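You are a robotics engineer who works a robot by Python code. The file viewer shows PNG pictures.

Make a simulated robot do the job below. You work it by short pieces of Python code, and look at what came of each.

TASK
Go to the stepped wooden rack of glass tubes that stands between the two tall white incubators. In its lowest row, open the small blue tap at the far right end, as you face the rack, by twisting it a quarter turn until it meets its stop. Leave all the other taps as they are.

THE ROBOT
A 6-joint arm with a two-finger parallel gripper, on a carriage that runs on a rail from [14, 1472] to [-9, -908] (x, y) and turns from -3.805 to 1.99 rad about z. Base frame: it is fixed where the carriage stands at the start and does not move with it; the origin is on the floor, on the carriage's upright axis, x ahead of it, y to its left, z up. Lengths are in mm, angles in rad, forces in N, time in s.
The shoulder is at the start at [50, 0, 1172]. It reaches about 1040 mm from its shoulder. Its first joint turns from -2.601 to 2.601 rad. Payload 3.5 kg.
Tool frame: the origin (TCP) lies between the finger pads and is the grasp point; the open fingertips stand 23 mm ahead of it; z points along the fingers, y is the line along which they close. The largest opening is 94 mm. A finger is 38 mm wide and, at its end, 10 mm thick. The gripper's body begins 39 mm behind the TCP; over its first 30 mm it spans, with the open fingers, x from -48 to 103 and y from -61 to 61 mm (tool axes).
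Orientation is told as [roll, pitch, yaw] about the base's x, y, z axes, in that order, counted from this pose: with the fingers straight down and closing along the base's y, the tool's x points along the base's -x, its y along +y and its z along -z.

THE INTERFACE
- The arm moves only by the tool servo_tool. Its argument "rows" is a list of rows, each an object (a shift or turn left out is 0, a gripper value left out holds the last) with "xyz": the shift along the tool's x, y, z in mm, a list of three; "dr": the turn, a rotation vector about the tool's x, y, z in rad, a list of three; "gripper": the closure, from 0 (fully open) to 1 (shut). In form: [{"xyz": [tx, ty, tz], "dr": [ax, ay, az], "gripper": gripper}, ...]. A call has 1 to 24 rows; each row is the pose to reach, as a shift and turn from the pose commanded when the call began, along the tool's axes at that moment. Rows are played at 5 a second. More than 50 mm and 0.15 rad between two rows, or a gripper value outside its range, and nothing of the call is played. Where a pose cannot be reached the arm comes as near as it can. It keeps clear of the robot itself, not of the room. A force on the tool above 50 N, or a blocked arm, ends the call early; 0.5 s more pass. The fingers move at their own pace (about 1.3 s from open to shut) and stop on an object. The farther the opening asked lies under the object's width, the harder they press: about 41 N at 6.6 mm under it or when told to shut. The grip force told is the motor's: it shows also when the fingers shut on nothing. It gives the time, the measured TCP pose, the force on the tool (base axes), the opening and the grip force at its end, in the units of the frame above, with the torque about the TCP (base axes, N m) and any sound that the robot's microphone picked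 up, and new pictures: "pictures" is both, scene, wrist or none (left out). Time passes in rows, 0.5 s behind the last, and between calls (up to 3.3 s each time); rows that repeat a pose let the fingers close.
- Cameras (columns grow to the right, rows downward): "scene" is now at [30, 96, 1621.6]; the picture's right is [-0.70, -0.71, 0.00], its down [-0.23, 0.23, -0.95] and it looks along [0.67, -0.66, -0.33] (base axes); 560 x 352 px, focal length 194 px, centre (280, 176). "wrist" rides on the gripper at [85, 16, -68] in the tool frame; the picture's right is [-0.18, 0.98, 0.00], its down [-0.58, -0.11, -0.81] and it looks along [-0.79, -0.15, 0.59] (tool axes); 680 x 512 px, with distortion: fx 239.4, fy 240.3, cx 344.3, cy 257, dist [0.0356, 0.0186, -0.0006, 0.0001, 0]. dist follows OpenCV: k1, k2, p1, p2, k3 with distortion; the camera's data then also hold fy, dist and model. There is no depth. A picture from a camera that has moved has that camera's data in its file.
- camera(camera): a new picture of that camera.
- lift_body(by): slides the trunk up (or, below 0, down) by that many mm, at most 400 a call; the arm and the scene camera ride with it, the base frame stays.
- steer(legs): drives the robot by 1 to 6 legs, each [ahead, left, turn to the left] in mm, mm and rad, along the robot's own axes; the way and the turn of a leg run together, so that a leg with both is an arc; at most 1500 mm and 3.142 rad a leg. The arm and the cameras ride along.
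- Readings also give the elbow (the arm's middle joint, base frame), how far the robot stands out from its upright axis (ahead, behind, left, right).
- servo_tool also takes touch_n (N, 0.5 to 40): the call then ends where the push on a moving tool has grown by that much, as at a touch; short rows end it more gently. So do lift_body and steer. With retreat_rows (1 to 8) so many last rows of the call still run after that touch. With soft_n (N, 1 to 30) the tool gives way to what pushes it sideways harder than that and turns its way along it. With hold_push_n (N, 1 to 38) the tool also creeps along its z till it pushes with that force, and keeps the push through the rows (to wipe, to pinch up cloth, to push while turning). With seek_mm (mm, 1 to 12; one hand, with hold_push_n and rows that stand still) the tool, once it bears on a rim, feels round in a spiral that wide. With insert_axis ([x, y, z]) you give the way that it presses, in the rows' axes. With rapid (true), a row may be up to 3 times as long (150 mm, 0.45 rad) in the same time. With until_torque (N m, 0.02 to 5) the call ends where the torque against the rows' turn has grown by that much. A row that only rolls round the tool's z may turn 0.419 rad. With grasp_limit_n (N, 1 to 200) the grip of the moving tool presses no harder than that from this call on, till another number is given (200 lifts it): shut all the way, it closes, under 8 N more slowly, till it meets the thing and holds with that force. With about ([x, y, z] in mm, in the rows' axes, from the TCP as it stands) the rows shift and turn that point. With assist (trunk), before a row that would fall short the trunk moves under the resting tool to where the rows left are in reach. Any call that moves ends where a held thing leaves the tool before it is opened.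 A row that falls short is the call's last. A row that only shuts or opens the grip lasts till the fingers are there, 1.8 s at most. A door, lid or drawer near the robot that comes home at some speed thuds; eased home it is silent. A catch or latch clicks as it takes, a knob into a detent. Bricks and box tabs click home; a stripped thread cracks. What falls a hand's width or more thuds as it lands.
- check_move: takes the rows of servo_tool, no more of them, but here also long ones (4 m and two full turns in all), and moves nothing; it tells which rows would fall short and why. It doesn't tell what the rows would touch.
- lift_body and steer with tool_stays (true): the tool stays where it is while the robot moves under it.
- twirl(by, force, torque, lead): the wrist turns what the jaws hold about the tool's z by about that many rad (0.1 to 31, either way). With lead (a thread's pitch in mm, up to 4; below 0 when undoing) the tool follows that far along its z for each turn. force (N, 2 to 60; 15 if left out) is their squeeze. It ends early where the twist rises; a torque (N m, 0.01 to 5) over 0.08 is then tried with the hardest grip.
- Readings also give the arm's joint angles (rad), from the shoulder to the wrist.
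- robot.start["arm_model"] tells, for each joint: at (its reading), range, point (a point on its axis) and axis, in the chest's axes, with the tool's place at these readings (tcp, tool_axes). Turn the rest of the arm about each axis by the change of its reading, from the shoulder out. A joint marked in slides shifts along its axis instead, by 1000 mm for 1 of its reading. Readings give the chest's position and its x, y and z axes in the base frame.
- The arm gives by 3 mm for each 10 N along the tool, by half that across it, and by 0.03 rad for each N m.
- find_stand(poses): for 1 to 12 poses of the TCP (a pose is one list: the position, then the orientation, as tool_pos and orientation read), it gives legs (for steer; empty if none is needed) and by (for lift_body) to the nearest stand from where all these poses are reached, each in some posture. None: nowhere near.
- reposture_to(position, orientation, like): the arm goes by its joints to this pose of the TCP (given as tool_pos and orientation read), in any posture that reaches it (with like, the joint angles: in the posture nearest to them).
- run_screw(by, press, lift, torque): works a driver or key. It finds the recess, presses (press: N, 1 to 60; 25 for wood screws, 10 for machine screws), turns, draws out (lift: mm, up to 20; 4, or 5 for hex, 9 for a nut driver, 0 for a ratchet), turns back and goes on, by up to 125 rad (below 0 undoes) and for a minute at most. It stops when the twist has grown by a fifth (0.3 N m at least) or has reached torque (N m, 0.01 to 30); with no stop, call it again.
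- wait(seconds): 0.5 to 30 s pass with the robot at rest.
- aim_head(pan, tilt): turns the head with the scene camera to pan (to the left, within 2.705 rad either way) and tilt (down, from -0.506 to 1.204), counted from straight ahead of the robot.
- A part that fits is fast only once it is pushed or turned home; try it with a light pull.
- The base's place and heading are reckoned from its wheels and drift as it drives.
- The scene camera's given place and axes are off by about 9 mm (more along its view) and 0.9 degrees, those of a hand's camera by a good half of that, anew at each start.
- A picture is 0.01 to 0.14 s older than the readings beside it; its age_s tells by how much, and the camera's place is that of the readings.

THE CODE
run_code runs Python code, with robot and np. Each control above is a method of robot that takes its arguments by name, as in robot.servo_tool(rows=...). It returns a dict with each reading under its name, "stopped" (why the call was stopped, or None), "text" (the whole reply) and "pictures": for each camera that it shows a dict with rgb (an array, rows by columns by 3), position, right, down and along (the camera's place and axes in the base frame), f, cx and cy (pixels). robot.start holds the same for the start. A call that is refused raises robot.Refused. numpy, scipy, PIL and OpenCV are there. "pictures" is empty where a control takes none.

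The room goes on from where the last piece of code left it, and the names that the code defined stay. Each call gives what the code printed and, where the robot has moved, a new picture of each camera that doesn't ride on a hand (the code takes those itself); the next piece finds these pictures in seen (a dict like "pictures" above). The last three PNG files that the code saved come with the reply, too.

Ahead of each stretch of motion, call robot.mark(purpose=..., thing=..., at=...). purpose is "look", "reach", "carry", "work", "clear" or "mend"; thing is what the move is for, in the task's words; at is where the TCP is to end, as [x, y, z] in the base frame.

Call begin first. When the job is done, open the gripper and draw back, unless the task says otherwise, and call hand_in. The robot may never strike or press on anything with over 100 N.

Request:
begin()

```text
The code runs in /workdir/runs/start0.
clock: 0.0
tool_pos: [597.9, -188.8, 999.3]
orientation: [0.0, -0.001, 0.0]
wrist_force: [0.5, -0.5, -0.4]
ft_torque: [0.05, 0.0, 0.01]
grip_width: 93.9
finger_force: 0.1
joint angles: [0.33, 0.0, 0.089, 0.089, 0.0, -1.569, -0.33]
elbow: [503.6, -155.2, 1171.4]
trunk travel left (down, up): [-697.0, 273.0]
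robot x, y, heading: [0.2, 0.6, -0.005]
stands out: [646.0, 219.0, 1683.0, 1119.0]
chest position: [-0.0, -0.4, 1171.4]
chest axes: [[1.0, 0.0, 0.0], [0.0, 1.0, 0.0], [0.0, 0.0, 1.0]]
head pan, tilt: [-0.778, 0.332]
at 0 s; pictures: scene
```

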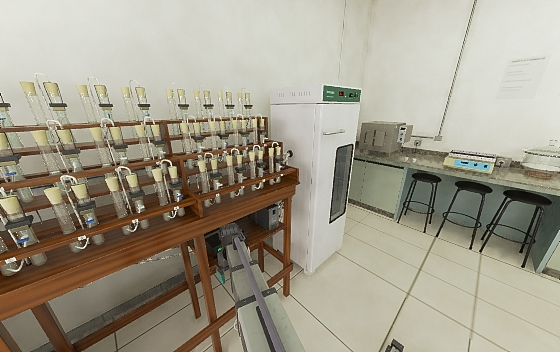

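```python
import json
from PIL import Image
s=robot.start
for k,v in s.items():
    if k!='pictures': print(k, v)
for k,p in s['pictures'].items():
    print(k,{a:b for a,b in p.items() if a!='rgb'})
im=Image.fromarray(s['pictures']['scene']['rgb'])
im.resize((1680,1056),Image.LANCZOS).save('a.png')
w=robot.camera(camera='wrist')
print(w['text'])
p=w['pictures']['wrist']
print({a:b for a,b in p.items() if a!='rgb'})
Image.fromarray(p['rgb']).save('w.png')
```

```text
stopped None
text clock: 0.0
tool_pos: [597.9, -188.8, 999.3]
orientation: [0.0, -0.001, 0.0]
wrist_force: [0.5, -0.5, -0.4]
ft_torque: [0.05, 0.0, 0.01]
grip_width: 93.9
finger_force: 0.1
joint angles: [0.33, 0.0, 0.089, 0.089, 0.0, -1.569, -0.33]
elbow: [503.6, -155.2, 1171.4]
trunk travel left (down, up): [-697.0, 273.0]
robot x, y, heading: [0.2, 0.6, -0.005]
stands out: [646.0, 219.0, 1683.0, 1119.0]
chest position: [-0.0, -0.4, 1171.4]
chest axes: [[1.0, 0.0, 0.0], [0.0, 1.0, 0.0], [0.0, 0.0, 1.0]]
head pan, tilt: [-0.778, 0.332]
clock 0.0
tool_pos [597.9, -188.8, 999.3]
orientation [0.0, -0.001, 0.0]
wrist_force [0.5, -0.5, -0.4]
ft_torque [0.05, 0.0, 0.01]
grip_width 93.9
finger_force 0.1
joint angles [0.33, 0.0, 0.089, 0.089, 0.0, -1.569, -0.33]
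elbow [503.6, -155.2, 1171.4]
trunk travel left (down, up) [-697.0, 273.0]
robot x, y, heading [0.2, 0.6, -0.005]
stands out [646.0, 219.0, 1683.0, 1119.0]
chest position [-0.0, -0.4, 1171.4]
chest axes [[1.0, 0.0, 0.0], [0.0, 1.0, 0.0], [0.0, 0.0, 1.0]]
head pan, tilt [-0.778, 0.332]
arm_model {'at': [0.33022, 0.0, 0.08936, 0.08936, -0.00035, -1.56992, -0.33004], 'range': [[-2.56563, 2.56563], [0.0, 0.0], [0.0, 0.24435], [0.0, 0.24435], [-2.86234, 2.86234], [-2.00713, 2.00713], [-3.00197, 3.00197]], 'point': [[50.0, 0.0, -110.0], [50.0, 0.0, 0.0], [399.4, -119.8, 0.0], [502.9, -155.2, 0.0], [502.9, -155.2, 0.0], [597.5, -187.7, 0.0], [597.5, -187.7, -65.0]], 'axis': [[0.0, 0.0, -1.0], [0.0, 0.0, 0.0], [0.946, -0.3242, 0.0], [0.946, -0.3242, 0.0], [0.946, -0.3242, 0.0], [-0.3242, -0.946, 0.0003], [0.0008, -0.0006, -1.0]], 'slides': [False, False, True, True, False, False, False], 'tcp': [597.6, -187.8, -172.0], 'tool_axes': [[-1.0, 0.0001, -0.0008], [0.0001, 1.0, -0.0006], [0.0008, -0.0006, -1.0]]}
scene {'position': array([  30. ,   96. , 1621.6]), 'right': array([-0.702 , -0.7122,  0.    ]), 'down': array([-0.232 ,  0.2286, -0.9455]), 'along': array([ 0.6734, -0.6637, -0.3257]), 'f': 194.4, 'cx': 280.0, 'cy': 176.0, 'age_s': 0.049}
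wrist {'position': array([ 512.8, -170.4, 1068.6]), 'right': array([1.854e-01, 9.827e-01, 7.000e-04]), 'down': array([ 0.5805, -0.1101,  0.8068]), 'along': array([ 0.7929, -0.1493, -0.5909]), 'f': 239.4, 'cx': 344.3, 'cy': 257.0, 'fy': 240.3, 'dist': array([ 0.0356,  0.0186, -0.0006,  0.0001,  0.    ]), 'model': 'radial', 'age_s': 0.042}
taken
{'position': array([ 512.8, -170.4, 1068.6]), 'right': array([1.854e-01, 9.827e-01, 7.000e-04]), 'down': array([ 0.5805, -0.1101,  0.8068]), 'along': array([ 0.7929, -0.1493, -0.5909]), 'f': 239.4, 'cx': 344.3, 'cy': 257.0, 'fy': 240.3, 'dist': array([ 0.0356,  0.0186, -0.0006,  0.0001,  0.    ]), 'model': 'radial', 'age_s': 0.042}
at 0 s; pictures: a.png, w.png
```

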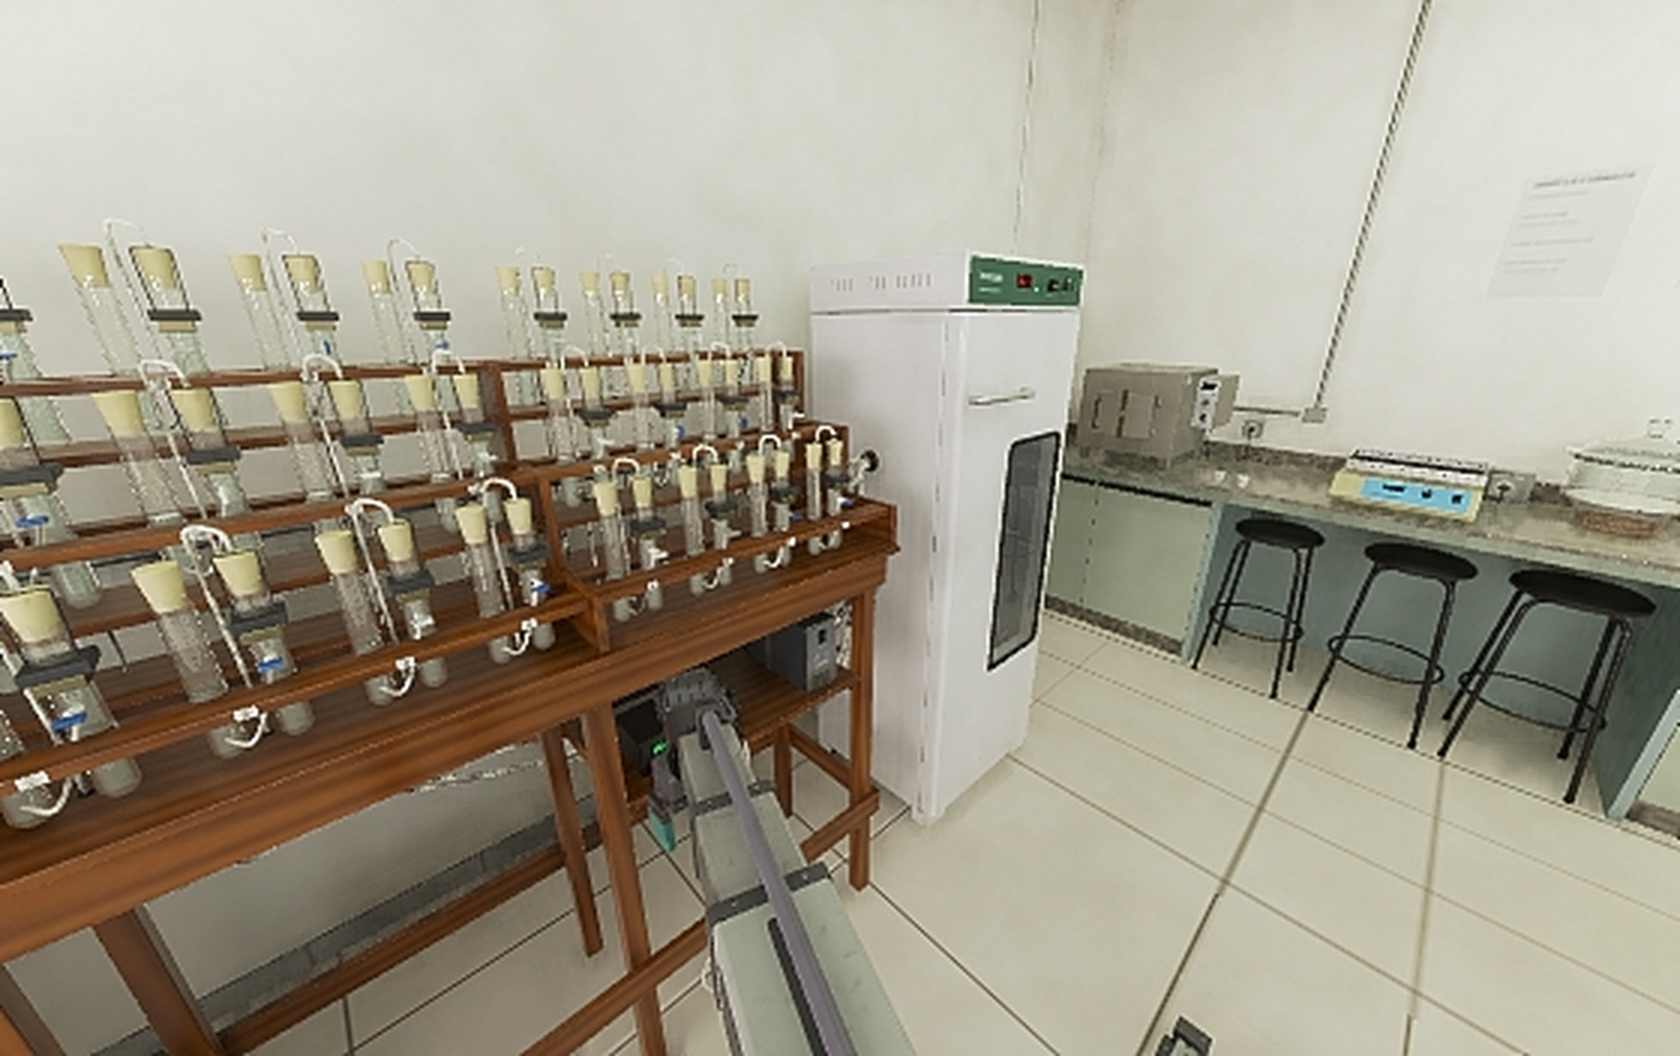

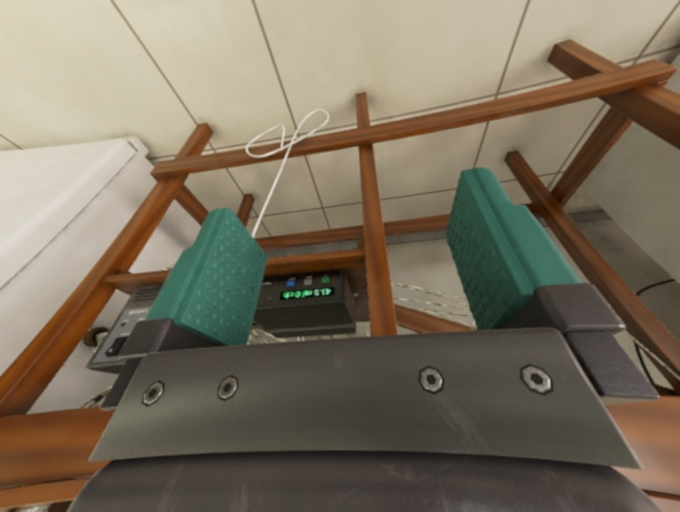

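```python
import cv2
def ray(p,u,v):
    if 'dist' in p:
        K=np.array([[p['f'],0,p['cx']],[0,p['fy'],p['cy']],[0,0,1]])
        x,y=cv2.undistortPoints(np.array([[[u,v]]],float),K,np.array(p['dist'],float))[0,0]
    else:
        x=(u-p['cx'])/p['f'];y=(v-p['cy'])/p['f']
    d=np.array(p['along'])+x*np.array(p['right'])+y*np.array(p['down'])
    return np.array(p['position'],float),d/np.linalg.norm(d)
def hit(p,u,v,ax,val):
    o,d=ray(p,u,v);return o+d*(val-o[ax])/d[ax]
def proj(p,X):
    r=np.array(X,float)-p['position']
    c=np.array([r@p['right'],r@p['down'],r@p['along']])
    if 'dist' in p:
        K=np.array([[p['f'],0,p['cx']],[0,p['fy'],p['cy']],[0,0,1]])
        return cv2.projectPoints(c[None],np.zeros(3),np.zeros(3),K,np.array(p['dist'],float))[0][0,0]
    return np.array([p['cx']+p['f']*c[0]/c[2],p['cy']+p['f']*c[1]/c[2]])
def tri(obs):
    A=np.zeros((3,3));b=np.zeros(3)
    for p,u,v in obs:
        o,d=ray(p,u,v);M=np.eye(3)-np.outer(d,d);A+=M;b+=M@o
    X=np.linalg.solve(A,b)
    return X,[np.round(proj(p,X)-[u,v],1) for p,u,v in obs]
def crop(rgb,box,k,name,grid=None):
    from PIL import ImageDraw
    im=Image.fromarray(np.clip(rgb,0,255).astype(np.uint8)).crop(box)
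    im=im.resize((im.width*k,im.height*k),Image.BICUBIC)
    if grid:
        d=ImageDraw.Draw(im)
        for u in range((box[0]//grid+1)*grid,box[2],grid):
            x=(u-box[0]+.5)*k; d.line([(x,0),(x,8)],fill=(255,0,0)); d.text((x+2,8),str(u),fill=(255,0,0))
        for v in range((box[1]//grid+1)*grid,box[3],grid):
            y=(v-box[1]+.5)*k; d.line([(0,y),(8,y)],fill=(255,0,0)); d.text((10,y-4),str(v),fill=(255,0,0))
    im.save(name)
def avg(cam,n=6):
    ps=[robot.camera(camera=cam)['pictures'][cam] for i in range(n)]
    p=dict(ps[-1]);p['rgb']=np.mean([q['rgb'].astype(float) for q in ps],0).round().astype(np.uint8);return p
S0=avg('scene',4)
crop(S0['rgb'],(180,110,320,230),9,'a.png',10)
print(hit(S0,287,295,2,0),hit(S0,308,275,2,0),hit(S0,341,250,2,0))
```

```text
[ 937.37512403 -889.01319877    0.        ] [ 9.42327058e+02 -1.20951628e+03 -2.27373675e-13] [  892.84159652 -1796.52552783     0.        ]
at 0 s; pictures: a.png
```

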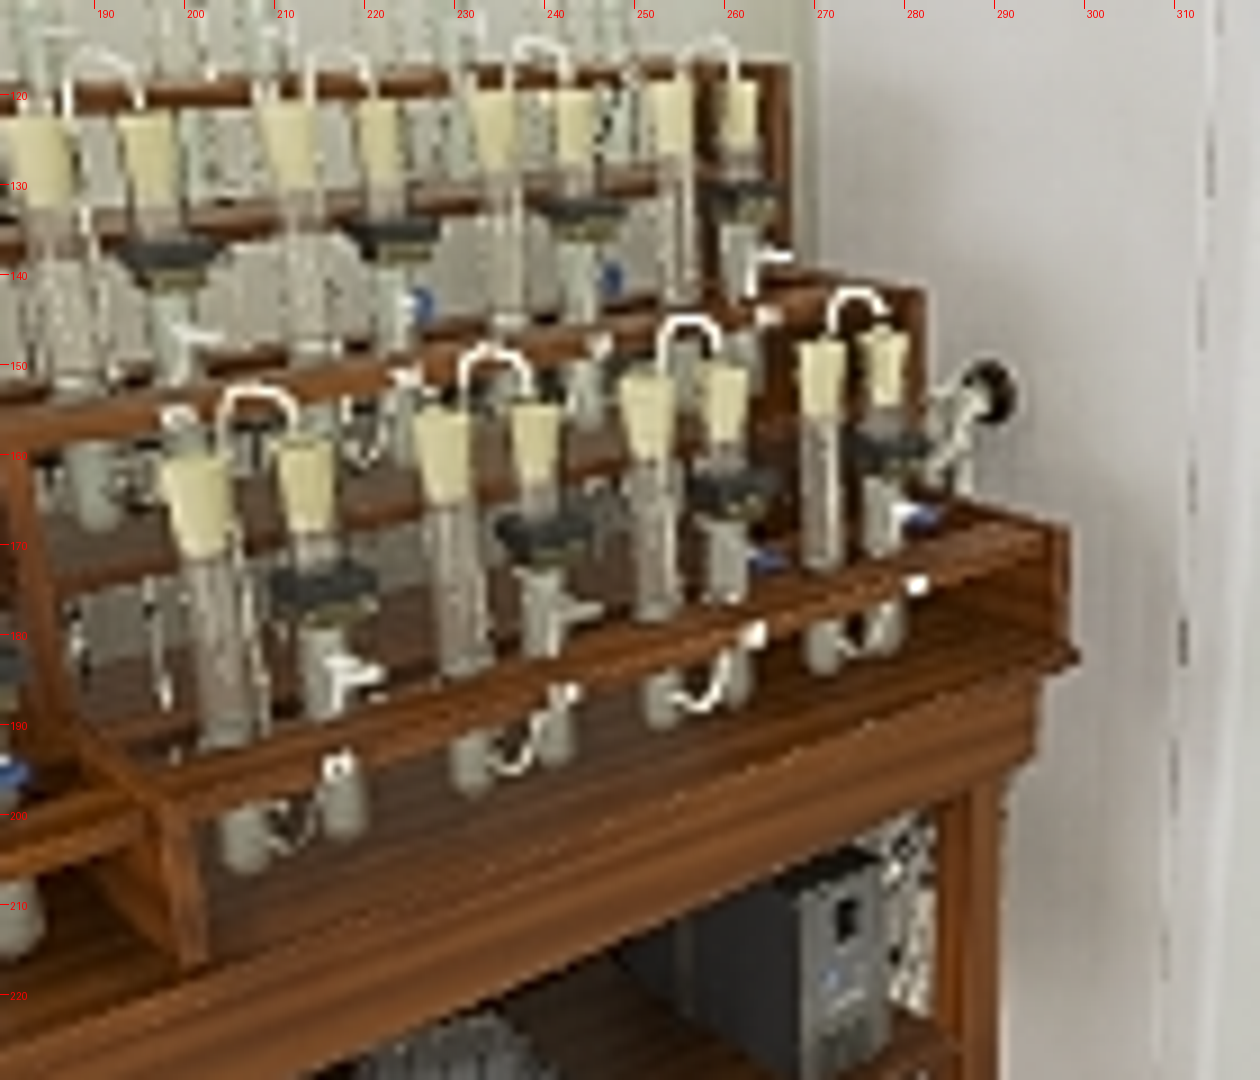

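```python
crop(S0['rgb'],(0,160,120,280),9,'a.png',10)
crop(S0['rgb'],(90,90,200,230),8,'b.png',10)
```

```text
at 0 s; pictures: a.png, b.png
```

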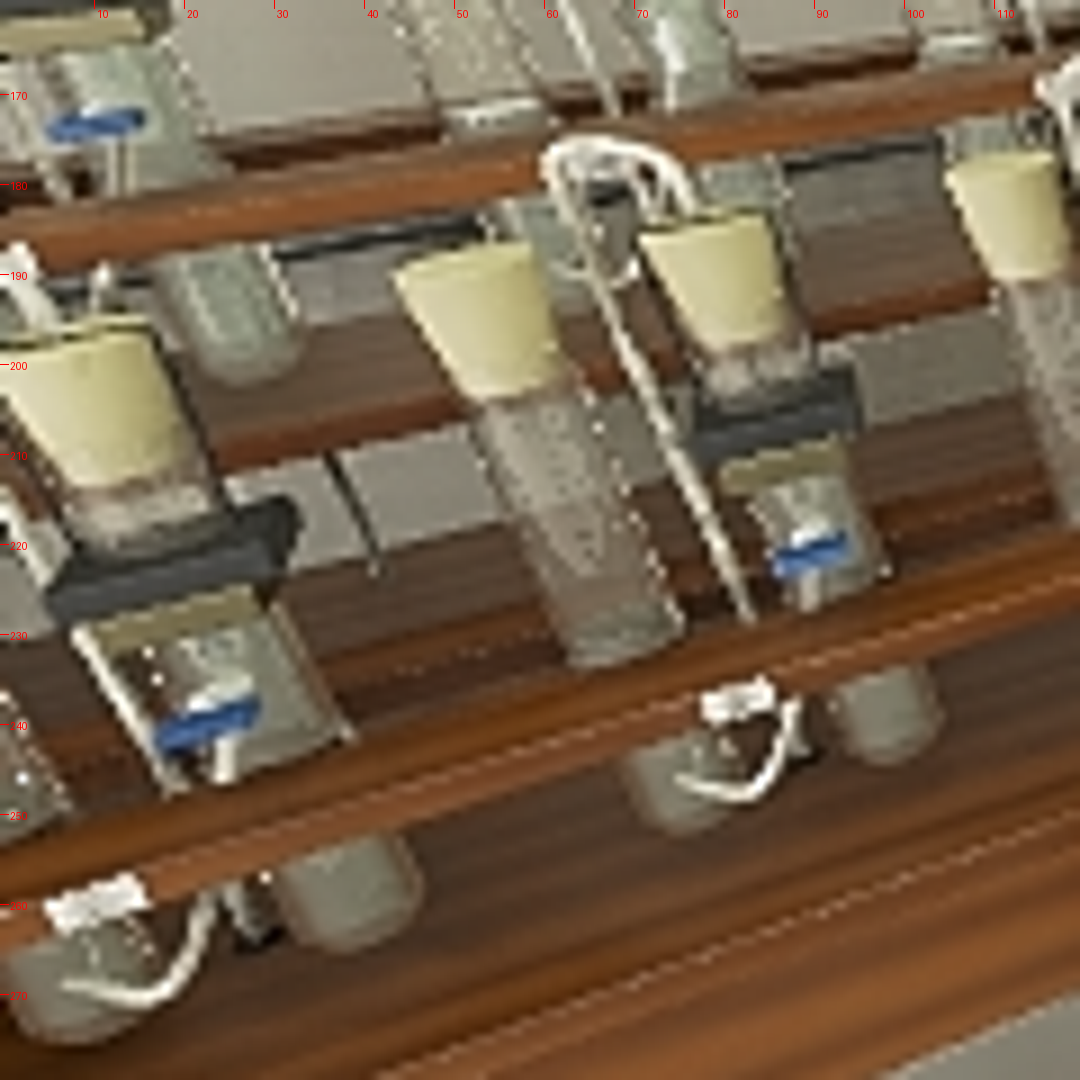

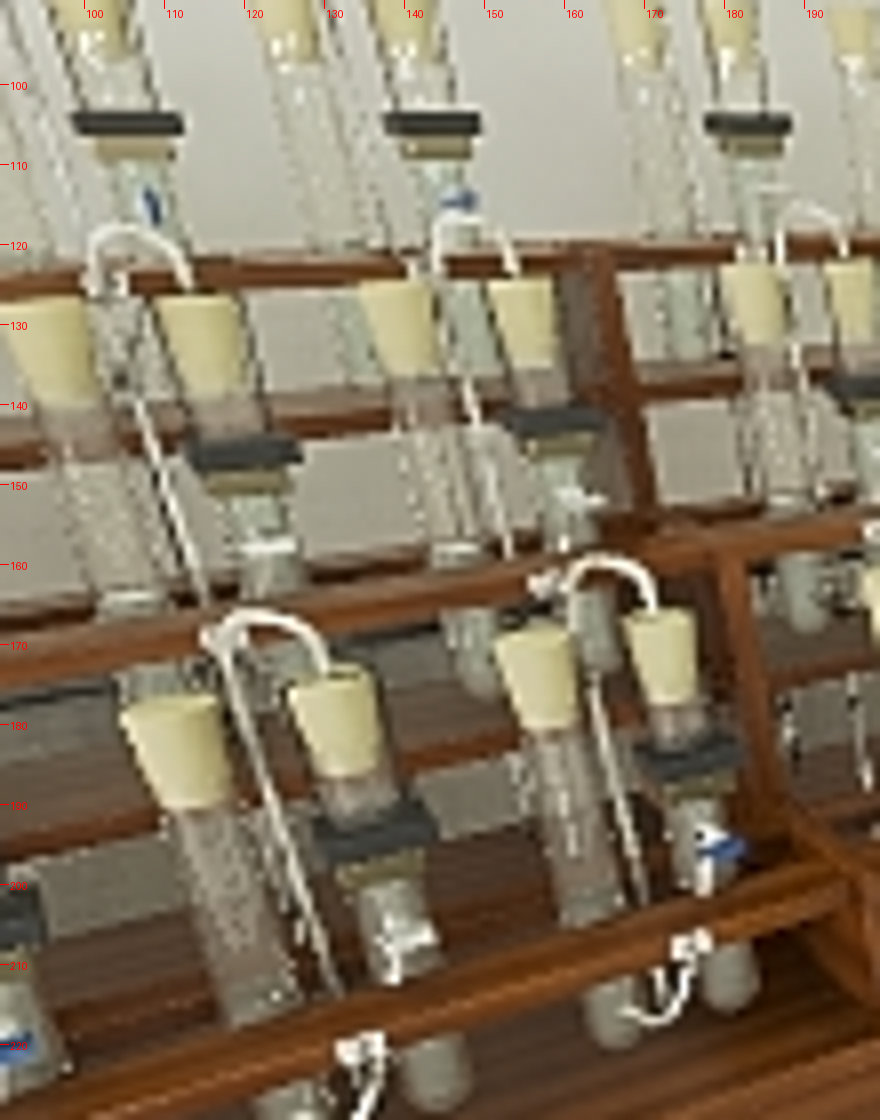

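```python
robot.mark(purpose="look",thing="stepped wooden rack between the two incubators",at=[597.9,-188.8,999.3])
r=robot.aim_head(pan=0.0,tilt=0.332)
print(r['text'])
S1=avg('scene',4)
print({a:b for a,b in S1.items() if a!='rgb'})
crop(S1['rgb'],(0,0,560,352),3,'a.png',20)
```

```text
clock: 1.5
tool_pos: [597.9, -188.8, 999.3]
orientation: [0.0, -0.001, 0.0]
wrist_force: [-0.1, 0.3, 0.5]
ft_torque: [0.02, -0.01, -0.01]
grip_width: 93.9
finger_force: 0.1
joint angles: [0.33, 0.0, 0.089, 0.089, 0.0, -1.569, -0.33]
elbow: [503.6, -155.2, 1171.4]
trunk travel left (down, up): [-697.0, 273.0]
robot x, y, heading: [0.2, 0.6, -0.005]
stands out: [646.0, 218.0, 1683.0, 1119.0]
chest position: [-0.0, -0.4, 1171.4]
chest axes: [[1.0, 0.0, 0.0], [0.0, 1.0, 0.0], [0.0, 0.0, 1.0]]
head pan, tilt: [-0.002, 0.332]
{'position': array([  60.4,  169.8, 1621.6]), 'right': array([-0.0014, -1.    ,  0.    ]), 'down': array([-3.257e-01,  5.000e-04, -9.455e-01]), 'along': array([ 0.9455, -0.0013, -0.3257]), 'f': 194.4, 'cx': 280.0, 'cy': 176.0, 'age_s': 0.041}
at 2 s; pictures: scene, a.png
```

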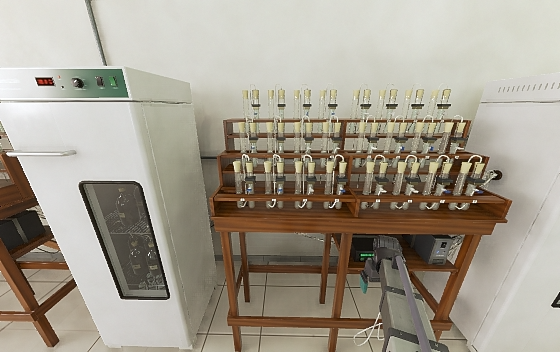

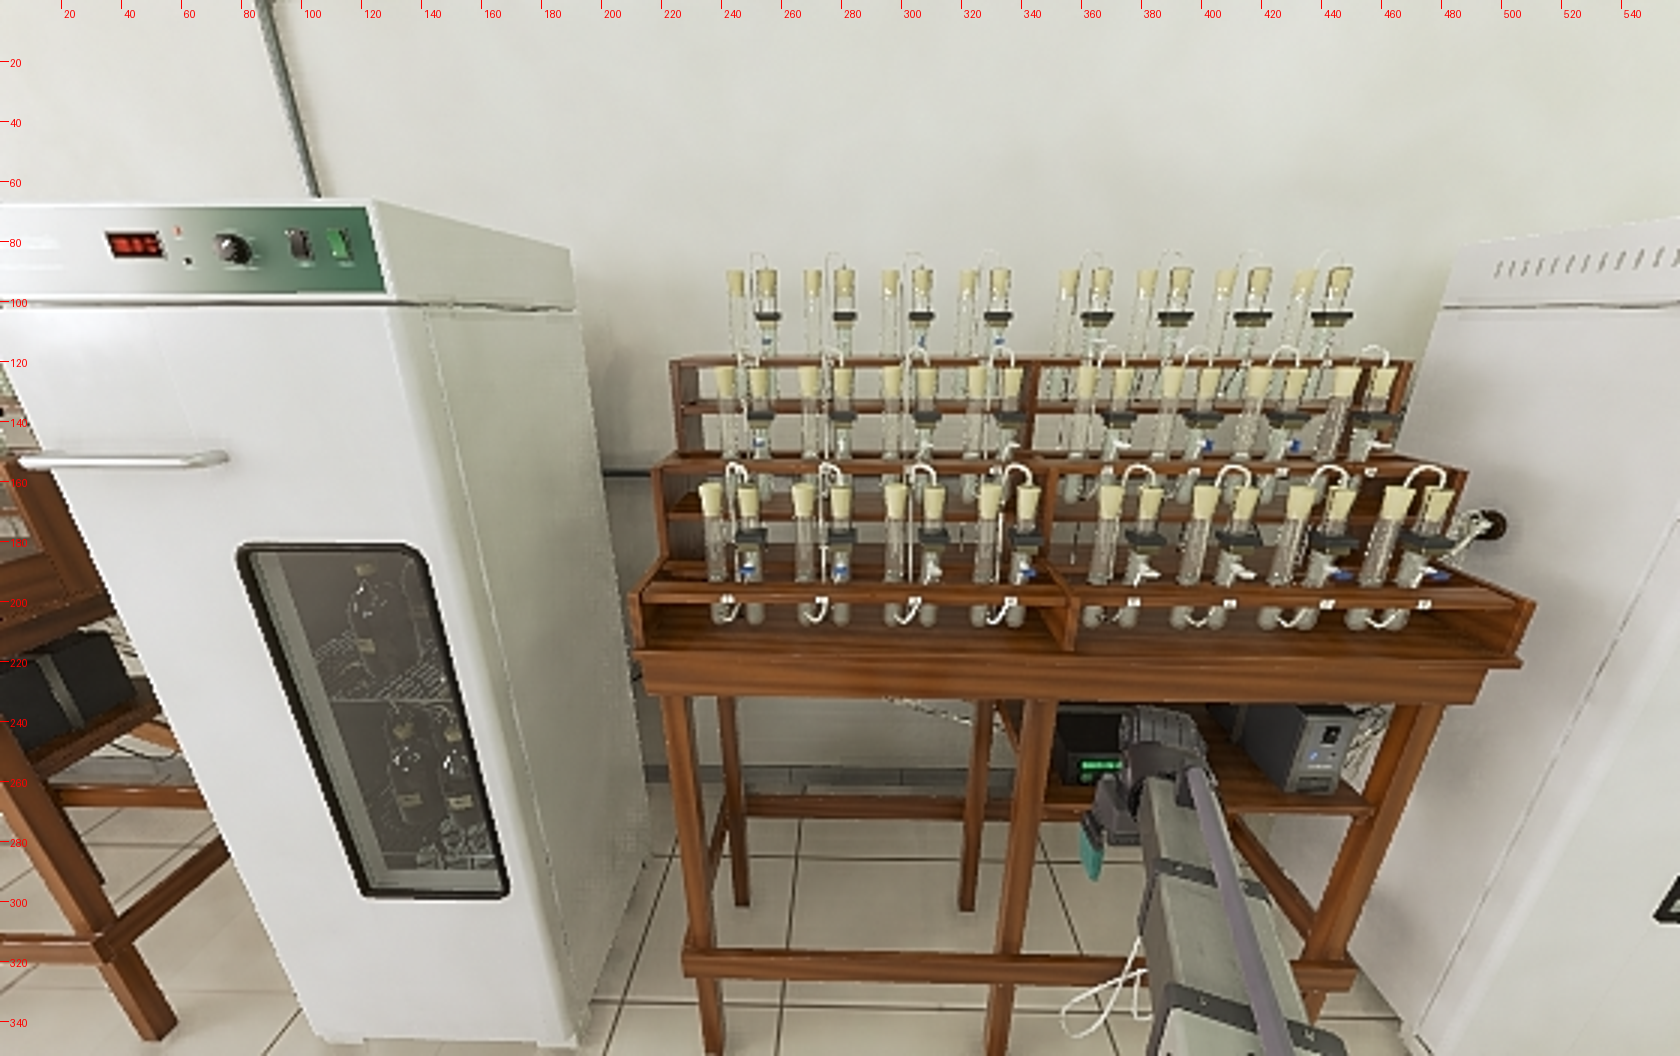

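```python
crop(S1['rgb'],(420,150,520,230),10,'b.png',10)
robot.mark(purpose="reach",thing="small blue tap at the far right end of the lowest row",at=[592,-759,999])
r=robot.steer(legs=[[-2.7,-570,0]])
print(r['text'])
S2=avg('scene',6)
print({a:b for a,b in S2.items() if a!='rgb'})
crop(S2['rgb'],(310,145,420,235),10,'a.png',10)
```

```text
clock: 5.0
tool_pos: [592.2, -756.0, 1000.1]
orientation: [0.0, -0.003, 0.0]
wrist_force: [-0.5, -0.6, 1.2]
ft_torque: [-0.01, 0.02, -0.03]
grip_width: 93.9
finger_force: 0.2
joint angles: [0.33, 0.0, 0.089, 0.089, 0.0, -1.571, -0.33]
elbow: [498.0, -722.4, 1172.6]
trunk travel left (down, up): [-697.0, 273.0]
robot x, y, heading: [-2.4, -572.2, -0.003]
stands out: [645.0, 218.0, 2252.0, 551.0]
chest position: [-6.0, -567.7, 1172.7]
chest axes: [[1.0, 0.0, 0.0005], [0.0, 1.0, 0.0], [-0.0005, 0.0, 1.0]]
head pan, tilt: [-0.002, 0.332]
{'position': array([  54.5, -398.4, 1621.6]), 'right': array([-0.0012, -1.    ,  0.    ]), 'down': array([-3.252e-01,  4.000e-04, -9.456e-01]), 'along': array([ 0.9456, -0.0012, -0.3252]), 'f': 194.4, 'cx': 280.0, 'cy': 176.0, 'age_s': 0.036}
at 5 s; pictures: scene, b.png, a.png
```

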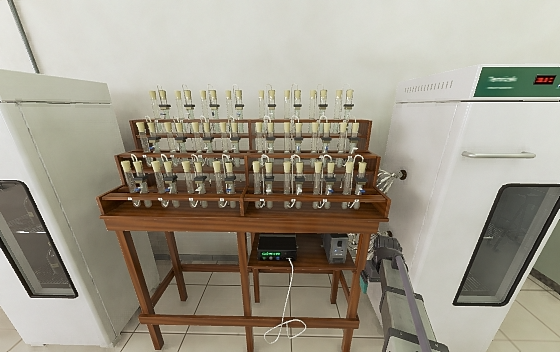

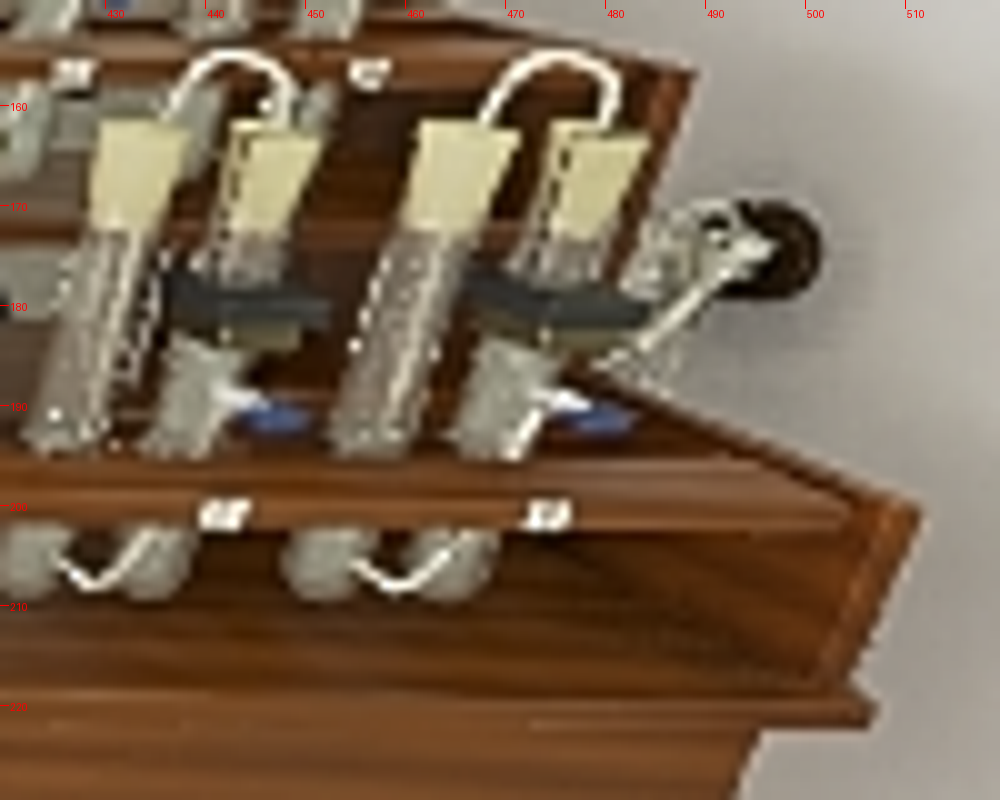

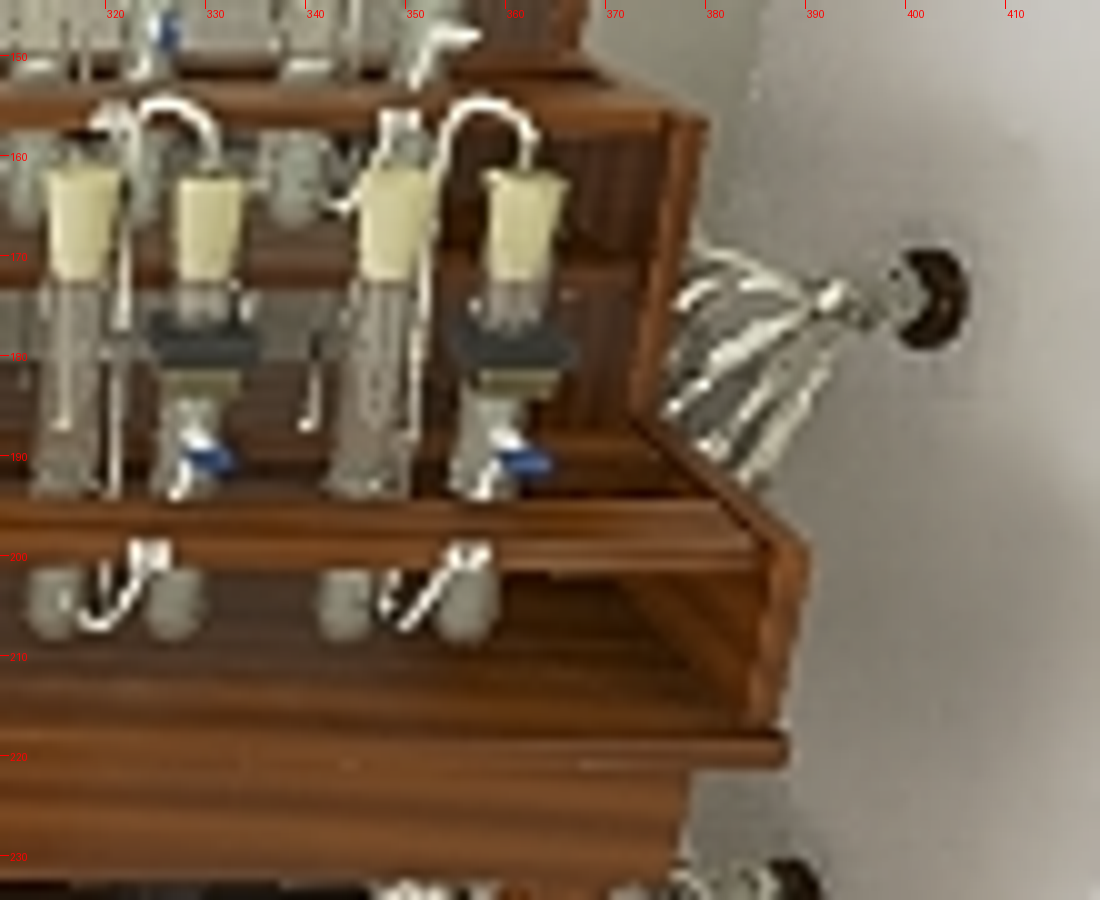

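```python
np.set_printoptions(suppress=True,precision=3)
pts={'tap':((479.3,191.2),(362.2,190.6)),'tap2':((446.8,191.1),(330.4,190.5)),'label':((474.2,200.7),(356.3,200.0)),'label2':((441.9,200.7),(324.4,199.8)),
'corner_top':((511.5,200.3),(390.3,199.3)),'table_corner':((507,220),(388.3,218.5)),'clampR':((485,180.3),(367,179.8)),'stopper':((479,162.5),(362.2,162.3)),'stem':((470.5,194.8),(357.7,194))}
for k,(a,b) in pts.items():
    print(k,*tri([(S1,*a),(S2,*b)]))
print(tri([(S0,281.8,166.8),(S1,479.3,191.2),(S2,362.2,190.6)]))
crop(S1['rgb'],(200,150,360,235),8,'b.png',10)
crop(S2['rgb'],(90,150,250,235),8,'a.png',10)
```

```text
tap [ 930.182 -801.814 1243.977] [array([-0. , -0.2]), array([0. , 0.1])]
tap2 [ 934.581 -647.324 1242.695] [array([-0. , -0.2]), array([0. , 0.1])]
label [ 909.26  -770.345 1203.276] [array([-0. , -0.2]), array([0. , 0.2])]
label2 [ 911.395 -615.753 1202.866] [array([-0. , -0.3]), array([0. , 0.3])]
corner_top [ 888.137 -921.949 1216.416] [array([-0.1, -0.3]), array([0. , 0.3])]
table_corner [ 875.737 -923.786 1118.799] [array([-0.1, -0.5]), array([0.1, 0.5])]
clampR [ 940.73  -822.13  1296.508] [array([-0. , -0.1]), array([0. , 0.1])]
stopper [ 977.754 -802.87  1374.912] [array([-0., -0.]), array([0., 0.])]
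stem [ 957.561 -794.229 1212.886] [array([-0. , -0.3]), array([0. , 0.2])]
(array([ 924.644, -799.397, 1247.843]), [array([-0.4,  0.5]), array([ 0.9, -0.4]), array([ 0.1, -0.1])])
at 5 s; pictures: b.png, a.png
```

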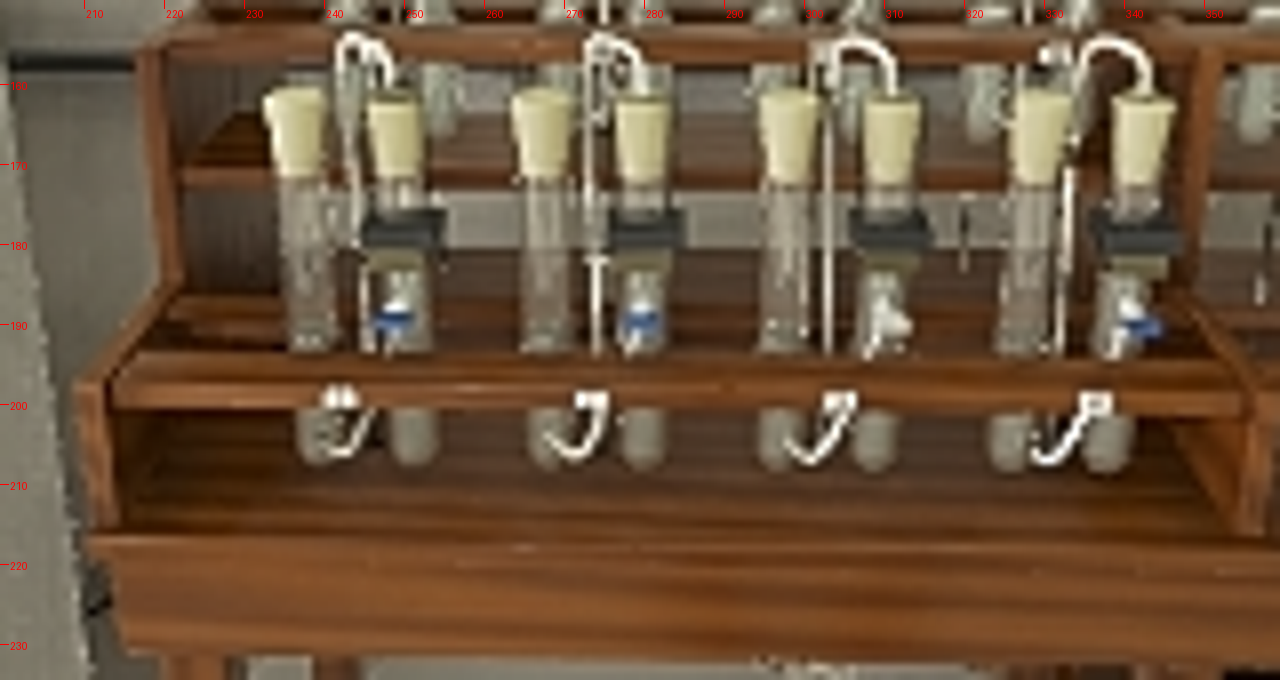

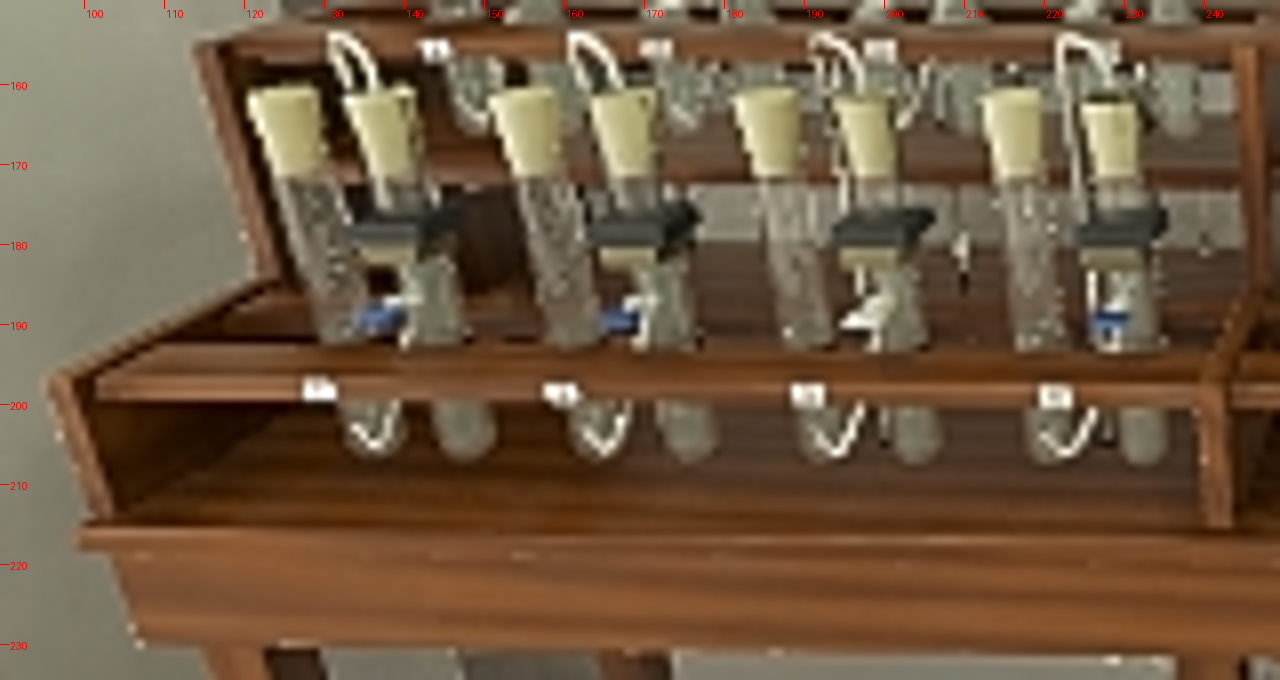

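```python
from scipy.spatial.transform import Rotation as Rot
print(tri([(S1,248.7,189.4),(S2,136.8,189.2)]))
print(tri([(S1,279.4,189.6),(S2,167.0,189.4)]))
print(tri([(S1,342.0,190.3),(S2,228.2,189.8)]))
print(tri([(S0,22.5,239.8),(S1,248.7,189.4),(S2,136.8,189.2)]))
R0=np.diag([-1.,1,-1])
def Rof(o): return Rot.from_euler('xyz',o).as_matrix()@R0
def oof(R): return Rot.from_matrix(R@R0.T).as_euler('xyz')
Rg=np.array([[0,-1,0],[0,0,-1],[1,0,0]],float).T
print(oof(Rg))
cur=r
def rowto(cur,P,R,g=None):
    Rc=Rof(cur['orientation'])
    d={'xyz':(Rc.T@(np.array(P)-cur['tool_pos'])).tolist(),'dr':Rot.from_matrix(Rc.T@R).as_rotvec().tolist()}
    if g is not None: d['gripper']=g
    return d
c=robot.check_move(rows=[rowto(cur,[790,-800,1171],Rg),rowto(cur,[790,-800,1246],Rg)])
print(c['text'])
Re=Rg@Rot.from_rotvec([0,0,-np.pi/2]).as_matrix()
print(robot.find_stand(poses=[[790,-800,1246,*oof(Rg)],[920,-800,1246,*oof(Rg)]])['text'])
```

```text
(array([ 965.679,  326.448, 1238.054]), [array([-0. ,  0.1]), array([-0. , -0.1])])
(array([ 962.367,  171.581, 1238.276]), [array([-0. ,  0.1]), array([ 0. , -0.1])])
(array([ 952.408, -140.22 , 1239.351]), [array([-0. , -0.1]), array([0. , 0.1])])
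(array([ 956.076,  318.28 , 1240.045]), [array([-4.3, -0.1]), array([1.3, 0.4]), array([0.2, 0.3])])
[-1.571  0.     1.571]
would fall short: row 1, 2 (row 1: the arm can't take that pose from this posture; short by 264.0 mm and 2.077 rad; no clear posture reaches the last pose from here; with assist the robot looks for a place from which the rows are in reach)
legs: None
by: None
at 5 s; pictures: scene
```

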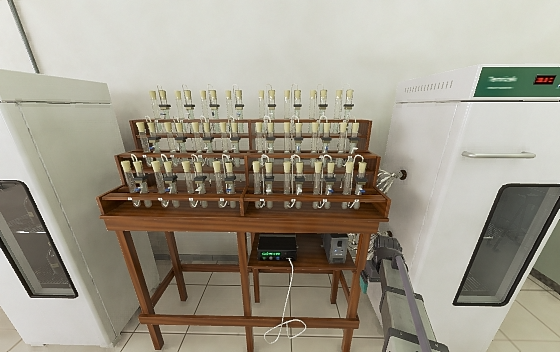

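```python
for roll in [0,-np.pi/2,np.pi/2,np.pi]:
    R=Rg@Rot.from_rotvec([0,0,roll]).as_matrix()
    for z in [1172.7,1200,1246]:
        c=robot.check_move(rows=[rowto(cur,[790,-800,z],R)])
        f=robot.find_stand(poses=[[790,-800,z,*oof(R)]])
        print(round(roll,2),'xtool',R[:,0].round(1),z,c['text'],'|',f['text'].replace('\n',' '))
print({k:v for k,v in c.items() if k!='pictures'})
```

```text
0 xtool [ 0. -1.  0.] 1172.7 would fall short: row 1 (row 1: the arm can't take that pose from this posture; short by 265.0 mm and 2.077 rad; another posture of the arm reaches the last pose; with assist the robot looks for a place from which the rows are in reach) | legs: [] by: 0.0
0 xtool [ 0. -1.  0.] 1200 would fall short: row 1 (row 1: the arm can't take that pose from this posture; short by 284.0 mm and 2.077 rad; no clear posture reaches the last pose from here; with assist the robot looks for a place from which the rows are in reach) | legs: None by: None
0 xtool [ 0. -1.  0.] 1246 would fall short: row 1 (row 1: the arm can't take that pose from this posture; short by 318.0 mm and 2.077 rad; no clear posture reaches the last pose from here; with assist the robot looks for a place from which the rows are in reach) | legs: None by: None
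solution.py:74: UserWarning: Gimbal lock detected. Setting third angle to zero since it is not possible to uniquely determine all angles.
-1.57 xtool [ 0. -0.  1.] 1172.7 would fall short: row 1 (row 1: the arm can't take that pose from this posture; short by 265.0 mm and 3.107 rad; another posture of the arm reaches the last pose; with assist the robot looks for a place from which the rows are in reach) | legs: [] by: 0.0
-1.57 xtool [ 0. -0.  1.] 1200 would fall short: row 1 (row 1: the arm can't take that pose from this posture; short by 284.0 mm and 3.107 rad; no clear posture reaches the last pose from here; with assist the robot looks for a place from which the rows are in reach) | legs: None by: None
-1.57 xtool [ 0. -0.  1.] 1246 would fall short: row 1 (row 1: the arm can't take that pose from this posture; short by 318.0 mm and 3.107 rad; no clear posture reaches the last pose from here; with assist the robot looks for a place from which the rows are in reach) | legs: None by: None
1.57 xtool [ 0. -0. -1.] 1172.7 would fall short: row 1 (row 1: the arm can't take that pose from this posture; short by 265.0 mm and 1.553 rad; another posture of the arm reaches the last pose; with assist the robot looks for a place from which the rows are in reach) | legs: [] by: 0.0
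1.57 xtool [ 0. -0. -1.] 1200 would fall short: row 1 (row 1: the arm can't take that pose from this posture; short by 284.0 mm and 1.571 rad; no clear posture reaches the last pose from here; with assist the robot looks for a place from which the rows are in reach) | legs: None by: None
1.57 xtool [ 0. -0. -1.] 1246 would fall short: row 1 (row 1: the arm can't take that pose from this posture; short by 318.0 mm and 1.571 rad; no clear posture reaches the last pose from here; with assist the robot looks for a place from which the rows are in reach) | legs: None by: None
3.14 xtool [ 0.  1. -0.] 1172.7 would fall short: row 1 (row 1: the arm can't take that pose from this posture; short by 265.0 mm and 2.077 rad; another posture of the arm reaches the last pose; with assist the robot looks for a place from which the rows are in reach) | legs: [] by: 0.0
3.14 xtool [ 0.  1. -0.] 1200 would fall short: row 1 (row 1: the arm can't take that pose from this posture; short by 284.0 mm and 2.077 rad; no clear posture reaches the last pose from here; with assist the robot looks for a place from which the rows are in reach) | legs: None by: None
3.14 xtool [ 0.  1. -0.] 1246 would fall short: row 1 (row 1: the arm can't take that pose from this posture; short by 318.0 mm and 2.077 rad; no clear posture reaches the last pose from here; with assist the robot looks for a place from which the rows are in reach) | legs: None by: None
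{'stopped': None, 'text': "would fall short: row 1 (row 1: the arm can't take that pose from this posture; short by 318.0 mm and 2.077 rad; no clear posture reaches the last pose from here; with assist the robot looks for a place from which the rows are in reach)", 'would fall short': "row 1 (row 1: the arm can't take that pose from this posture; short by 318.0 mm and 2.077 rad; no clear posture reaches the last pose from here; with assist the robot looks for a place from which the rows are in reach)"}
at 5 s; pictures: scene
```

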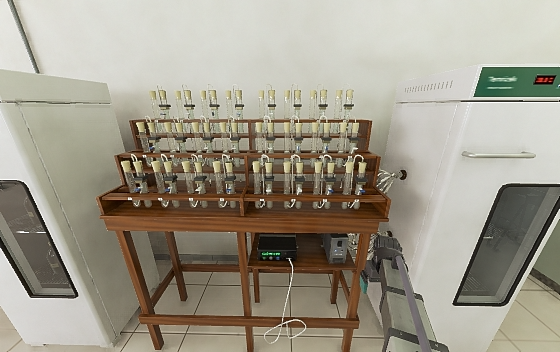

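```python
for dz in [3,8,15,25,40,60,80,-10,-30,-60]:
    c=robot.check_move(rows=[{'xyz':[0,0,-dz]}])
    print(dz,c['text'])
```

```text
3 would fall short: row 1 (row 1: the arm can't take that pose from this posture; short by 3.0 mm and 0.0 rad; no clear posture reaches the last pose from here; with assist the robot looks for a place from which the rows are in reach)
8 would fall short: row 1 (row 1: the arm can't take that pose from this posture; short by 8.0 mm and 0.0 rad; no clear posture reaches the last pose from here; with assist the robot looks for a place from which the rows are in reach)
15 would fall short: row 1 (row 1: the arm can't take that pose from this posture; short by 15.0 mm and 0.0 rad; no clear posture reaches the last pose from here; with assist the robot looks for a place from which the rows are in reach)
25 would fall short: row 1 (row 1: the arm can't take that pose from this posture; short by 25.0 mm and 0.0 rad; no clear posture reaches the last pose from here; with assist the robot looks for a place from which the rows are in reach)
40 would fall short: row 1 (row 1: the arm can't take that pose from this posture; short by 40.0 mm and 0.0 rad; no clear posture reaches the last pose from here; with assist the robot looks for a place from which the rows are in reach)
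60 would fall short: row 1 (row 1: the arm can't take that pose from this posture; short by 60.0 mm and 0.0 rad; no clear posture reaches the last pose from here; with assist the robot looks for a place from which the rows are in reach)
80 would fall short: row 1 (row 1: the arm can't take that pose from this posture; short by 80.0 mm and 0.0 rad; no clear posture reaches the last pose from here; with assist the robot looks for a place from which the rows are in reach)
-10 would fall short: row 1 (row 1: the arm can't take that pose from this posture; short by 10.0 mm and 0.0 rad; no clear posture reaches the last pose from here; with assist the robot looks for a place from which the rows are in reach)
-30 would fall short: row 1 (row 1: the arm can't take that pose from this posture; short by 30.0 mm and 0.0 rad; no clear posture reaches the last pose from here; with assist the robot looks for a place from which the rows are in reach)
-60 would fall short: row 1 (row 1: the arm can't take that pose from this posture; short by 60.0 mm and 0.0 rad; no clear posture reaches the last pose from here; with assist the robot looks for a place from which the rows are in reach)
at 5 s; pictures: scene
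```

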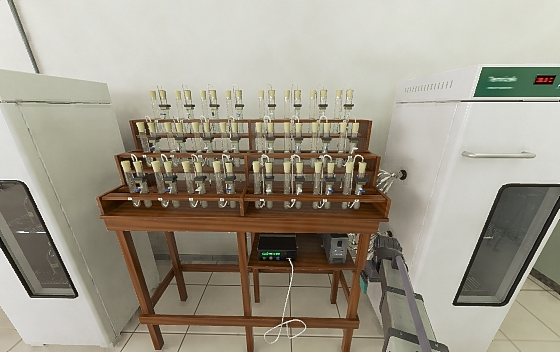

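```python
import warnings; warnings.filterwarnings('ignore')
M=robot.start['arm_model']
def fk(q):
    R=np.eye(3);t=np.zeros(3)
    for i in range(7):
        a=np.array(M['axis'][i],float);n=np.linalg.norm(a)
        if n==0: continue
        a/=n;p=np.array(M['point'][i]);dq=q[i]-M['at'][i]
        if M['slides'][i]: Ri=np.eye(3);ti=a*dq*1000
        else: Ri=Rot.from_rotvec(a*dq).as_matrix();ti=p-Ri@p
        t=R@ti+t;R=R@Ri
    return R@np.array(M['tcp'])+t, R@np.array(M['tool_axes']).T
like=[0.375,0,0.114,0.114,-np.pi/2,0.36,0]
P,R=fk(like);print(P+cur['chest position'],R,oof(R))
q0=np.array(cur['joint angles'])
for s_ in np.linspace(0,1,6):
    P,R=fk(q0+(np.array(like)-q0)*s_);print((P+cur['chest position']+23*R[:,2]).round())
```

```text
[ 800.413 -800.302 1172.796] [[-0.015  0.     1.   ]
 [-1.     0.    -0.015]
 [-0.    -1.     0.   ]] [-1.571 -0.     1.556]
[ 591. -755.  978.]
[ 649. -840. 1001.]
[ 706. -895. 1060.]
[ 759. -902. 1127.]
[ 801. -863. 1171.]
[ 823. -801. 1173.]
at 5 s; pictures: none, as the robot has not moved
```

```python
robot.mark(purpose="reach",thing="small blue tap at the far right end of the lowest row",at=[800,-798,1245])
r=robot.lift_body(by=73)
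print(r['text'])
Rg=Rof([-np.pi/2,0,np.pi/2-0.015])
z=r['chest position'][2]
r=robot.reposture_to(position=[800,-798,z],orientation=[-np.pi/2,0,np.pi/2-0.015],like=like)
print(r['text'])
W1=avg('wrist',4);T1=r
print({a:b for a,b in W1.items() if a!='rgb'})
crop(W1['rgb'],(0,0,680,512),2,'w.png',20)
print(proj(W1,[928,-800,1245]))
```

```text
clock: 6.2
tool_pos: [591.9, -756.5, 1074.1]
orientation: [0.0, -0.001, 0.0]
wrist_force: [-0.6, -0.1, -0.8]
ft_torque: [-0.01, 0.04, 0.03]
grip_width: 93.9
finger_force: 0.0
joint angles: [0.33, 0.0, 0.089, 0.089, 0.0, -1.571, -0.33]
elbow: [497.5, -726.9, 1245.2]
trunk travel left (down, up): [-770.0, 200.0]
robot x, y, heading: [-2.4, -572.6, -0.003]
stands out: [645.0, 218.0, 2252.0, 550.0]
chest position: [-5.7, -569.7, 1245.4]
chest axes: [[1.0, 0.0, 0.0001], [0.0, 1.0, 0.0], [-0.0001, 0.0, 1.0]]
head pan, tilt: [-0.002, 0.332]
clock: 8.6
tool_pos: [800.6, -799.9, 1245.9]
orientation: [-1.569, -0.003, 1.556]
wrist_force: [0.9, 0.3, 0.3]
ft_torque: [-0.03, 0.01, 0.03]
grip_width: 93.9
finger_force: 0.1
joint angles: [0.372, 0.0, 0.113, 0.113, -1.576, 0.358, 0.009]
elbow: [536.3, -759.2, 1245.6]
trunk travel left (down, up): [-770.0, 200.0]
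robot x, y, heading: [-2.4, -572.6, -0.003]
stands out: [829.0, 219.0, 2252.0, 550.0]
chest position: [-5.0, -568.1, 1245.4]
chest axes: [[1.0, 0.0, 0.0], [0.0, 1.0, 0.0], [0.0, 0.0, 1.0]]
head pan, tilt: [-0.002, 0.332]
{'position': array([ 731.9, -881.9, 1229. ]), 'right': array([ 0.002,  0.188, -0.982]), 'down': array([-0.797,  0.593,  0.112]), 'along': array([0.603, 0.783, 0.151]), 'f': 239.4, 'cx': 344.3, 'cy': 257.0, 'fy': 240.3, 'dist': array([ 0.036,  0.019, -0.001,  0.   ,  0.   ]), 'model': 'radial', 'age_s': 0.045}
[344.302 117.163]
at 9 s; pictures: scene, w.png
```

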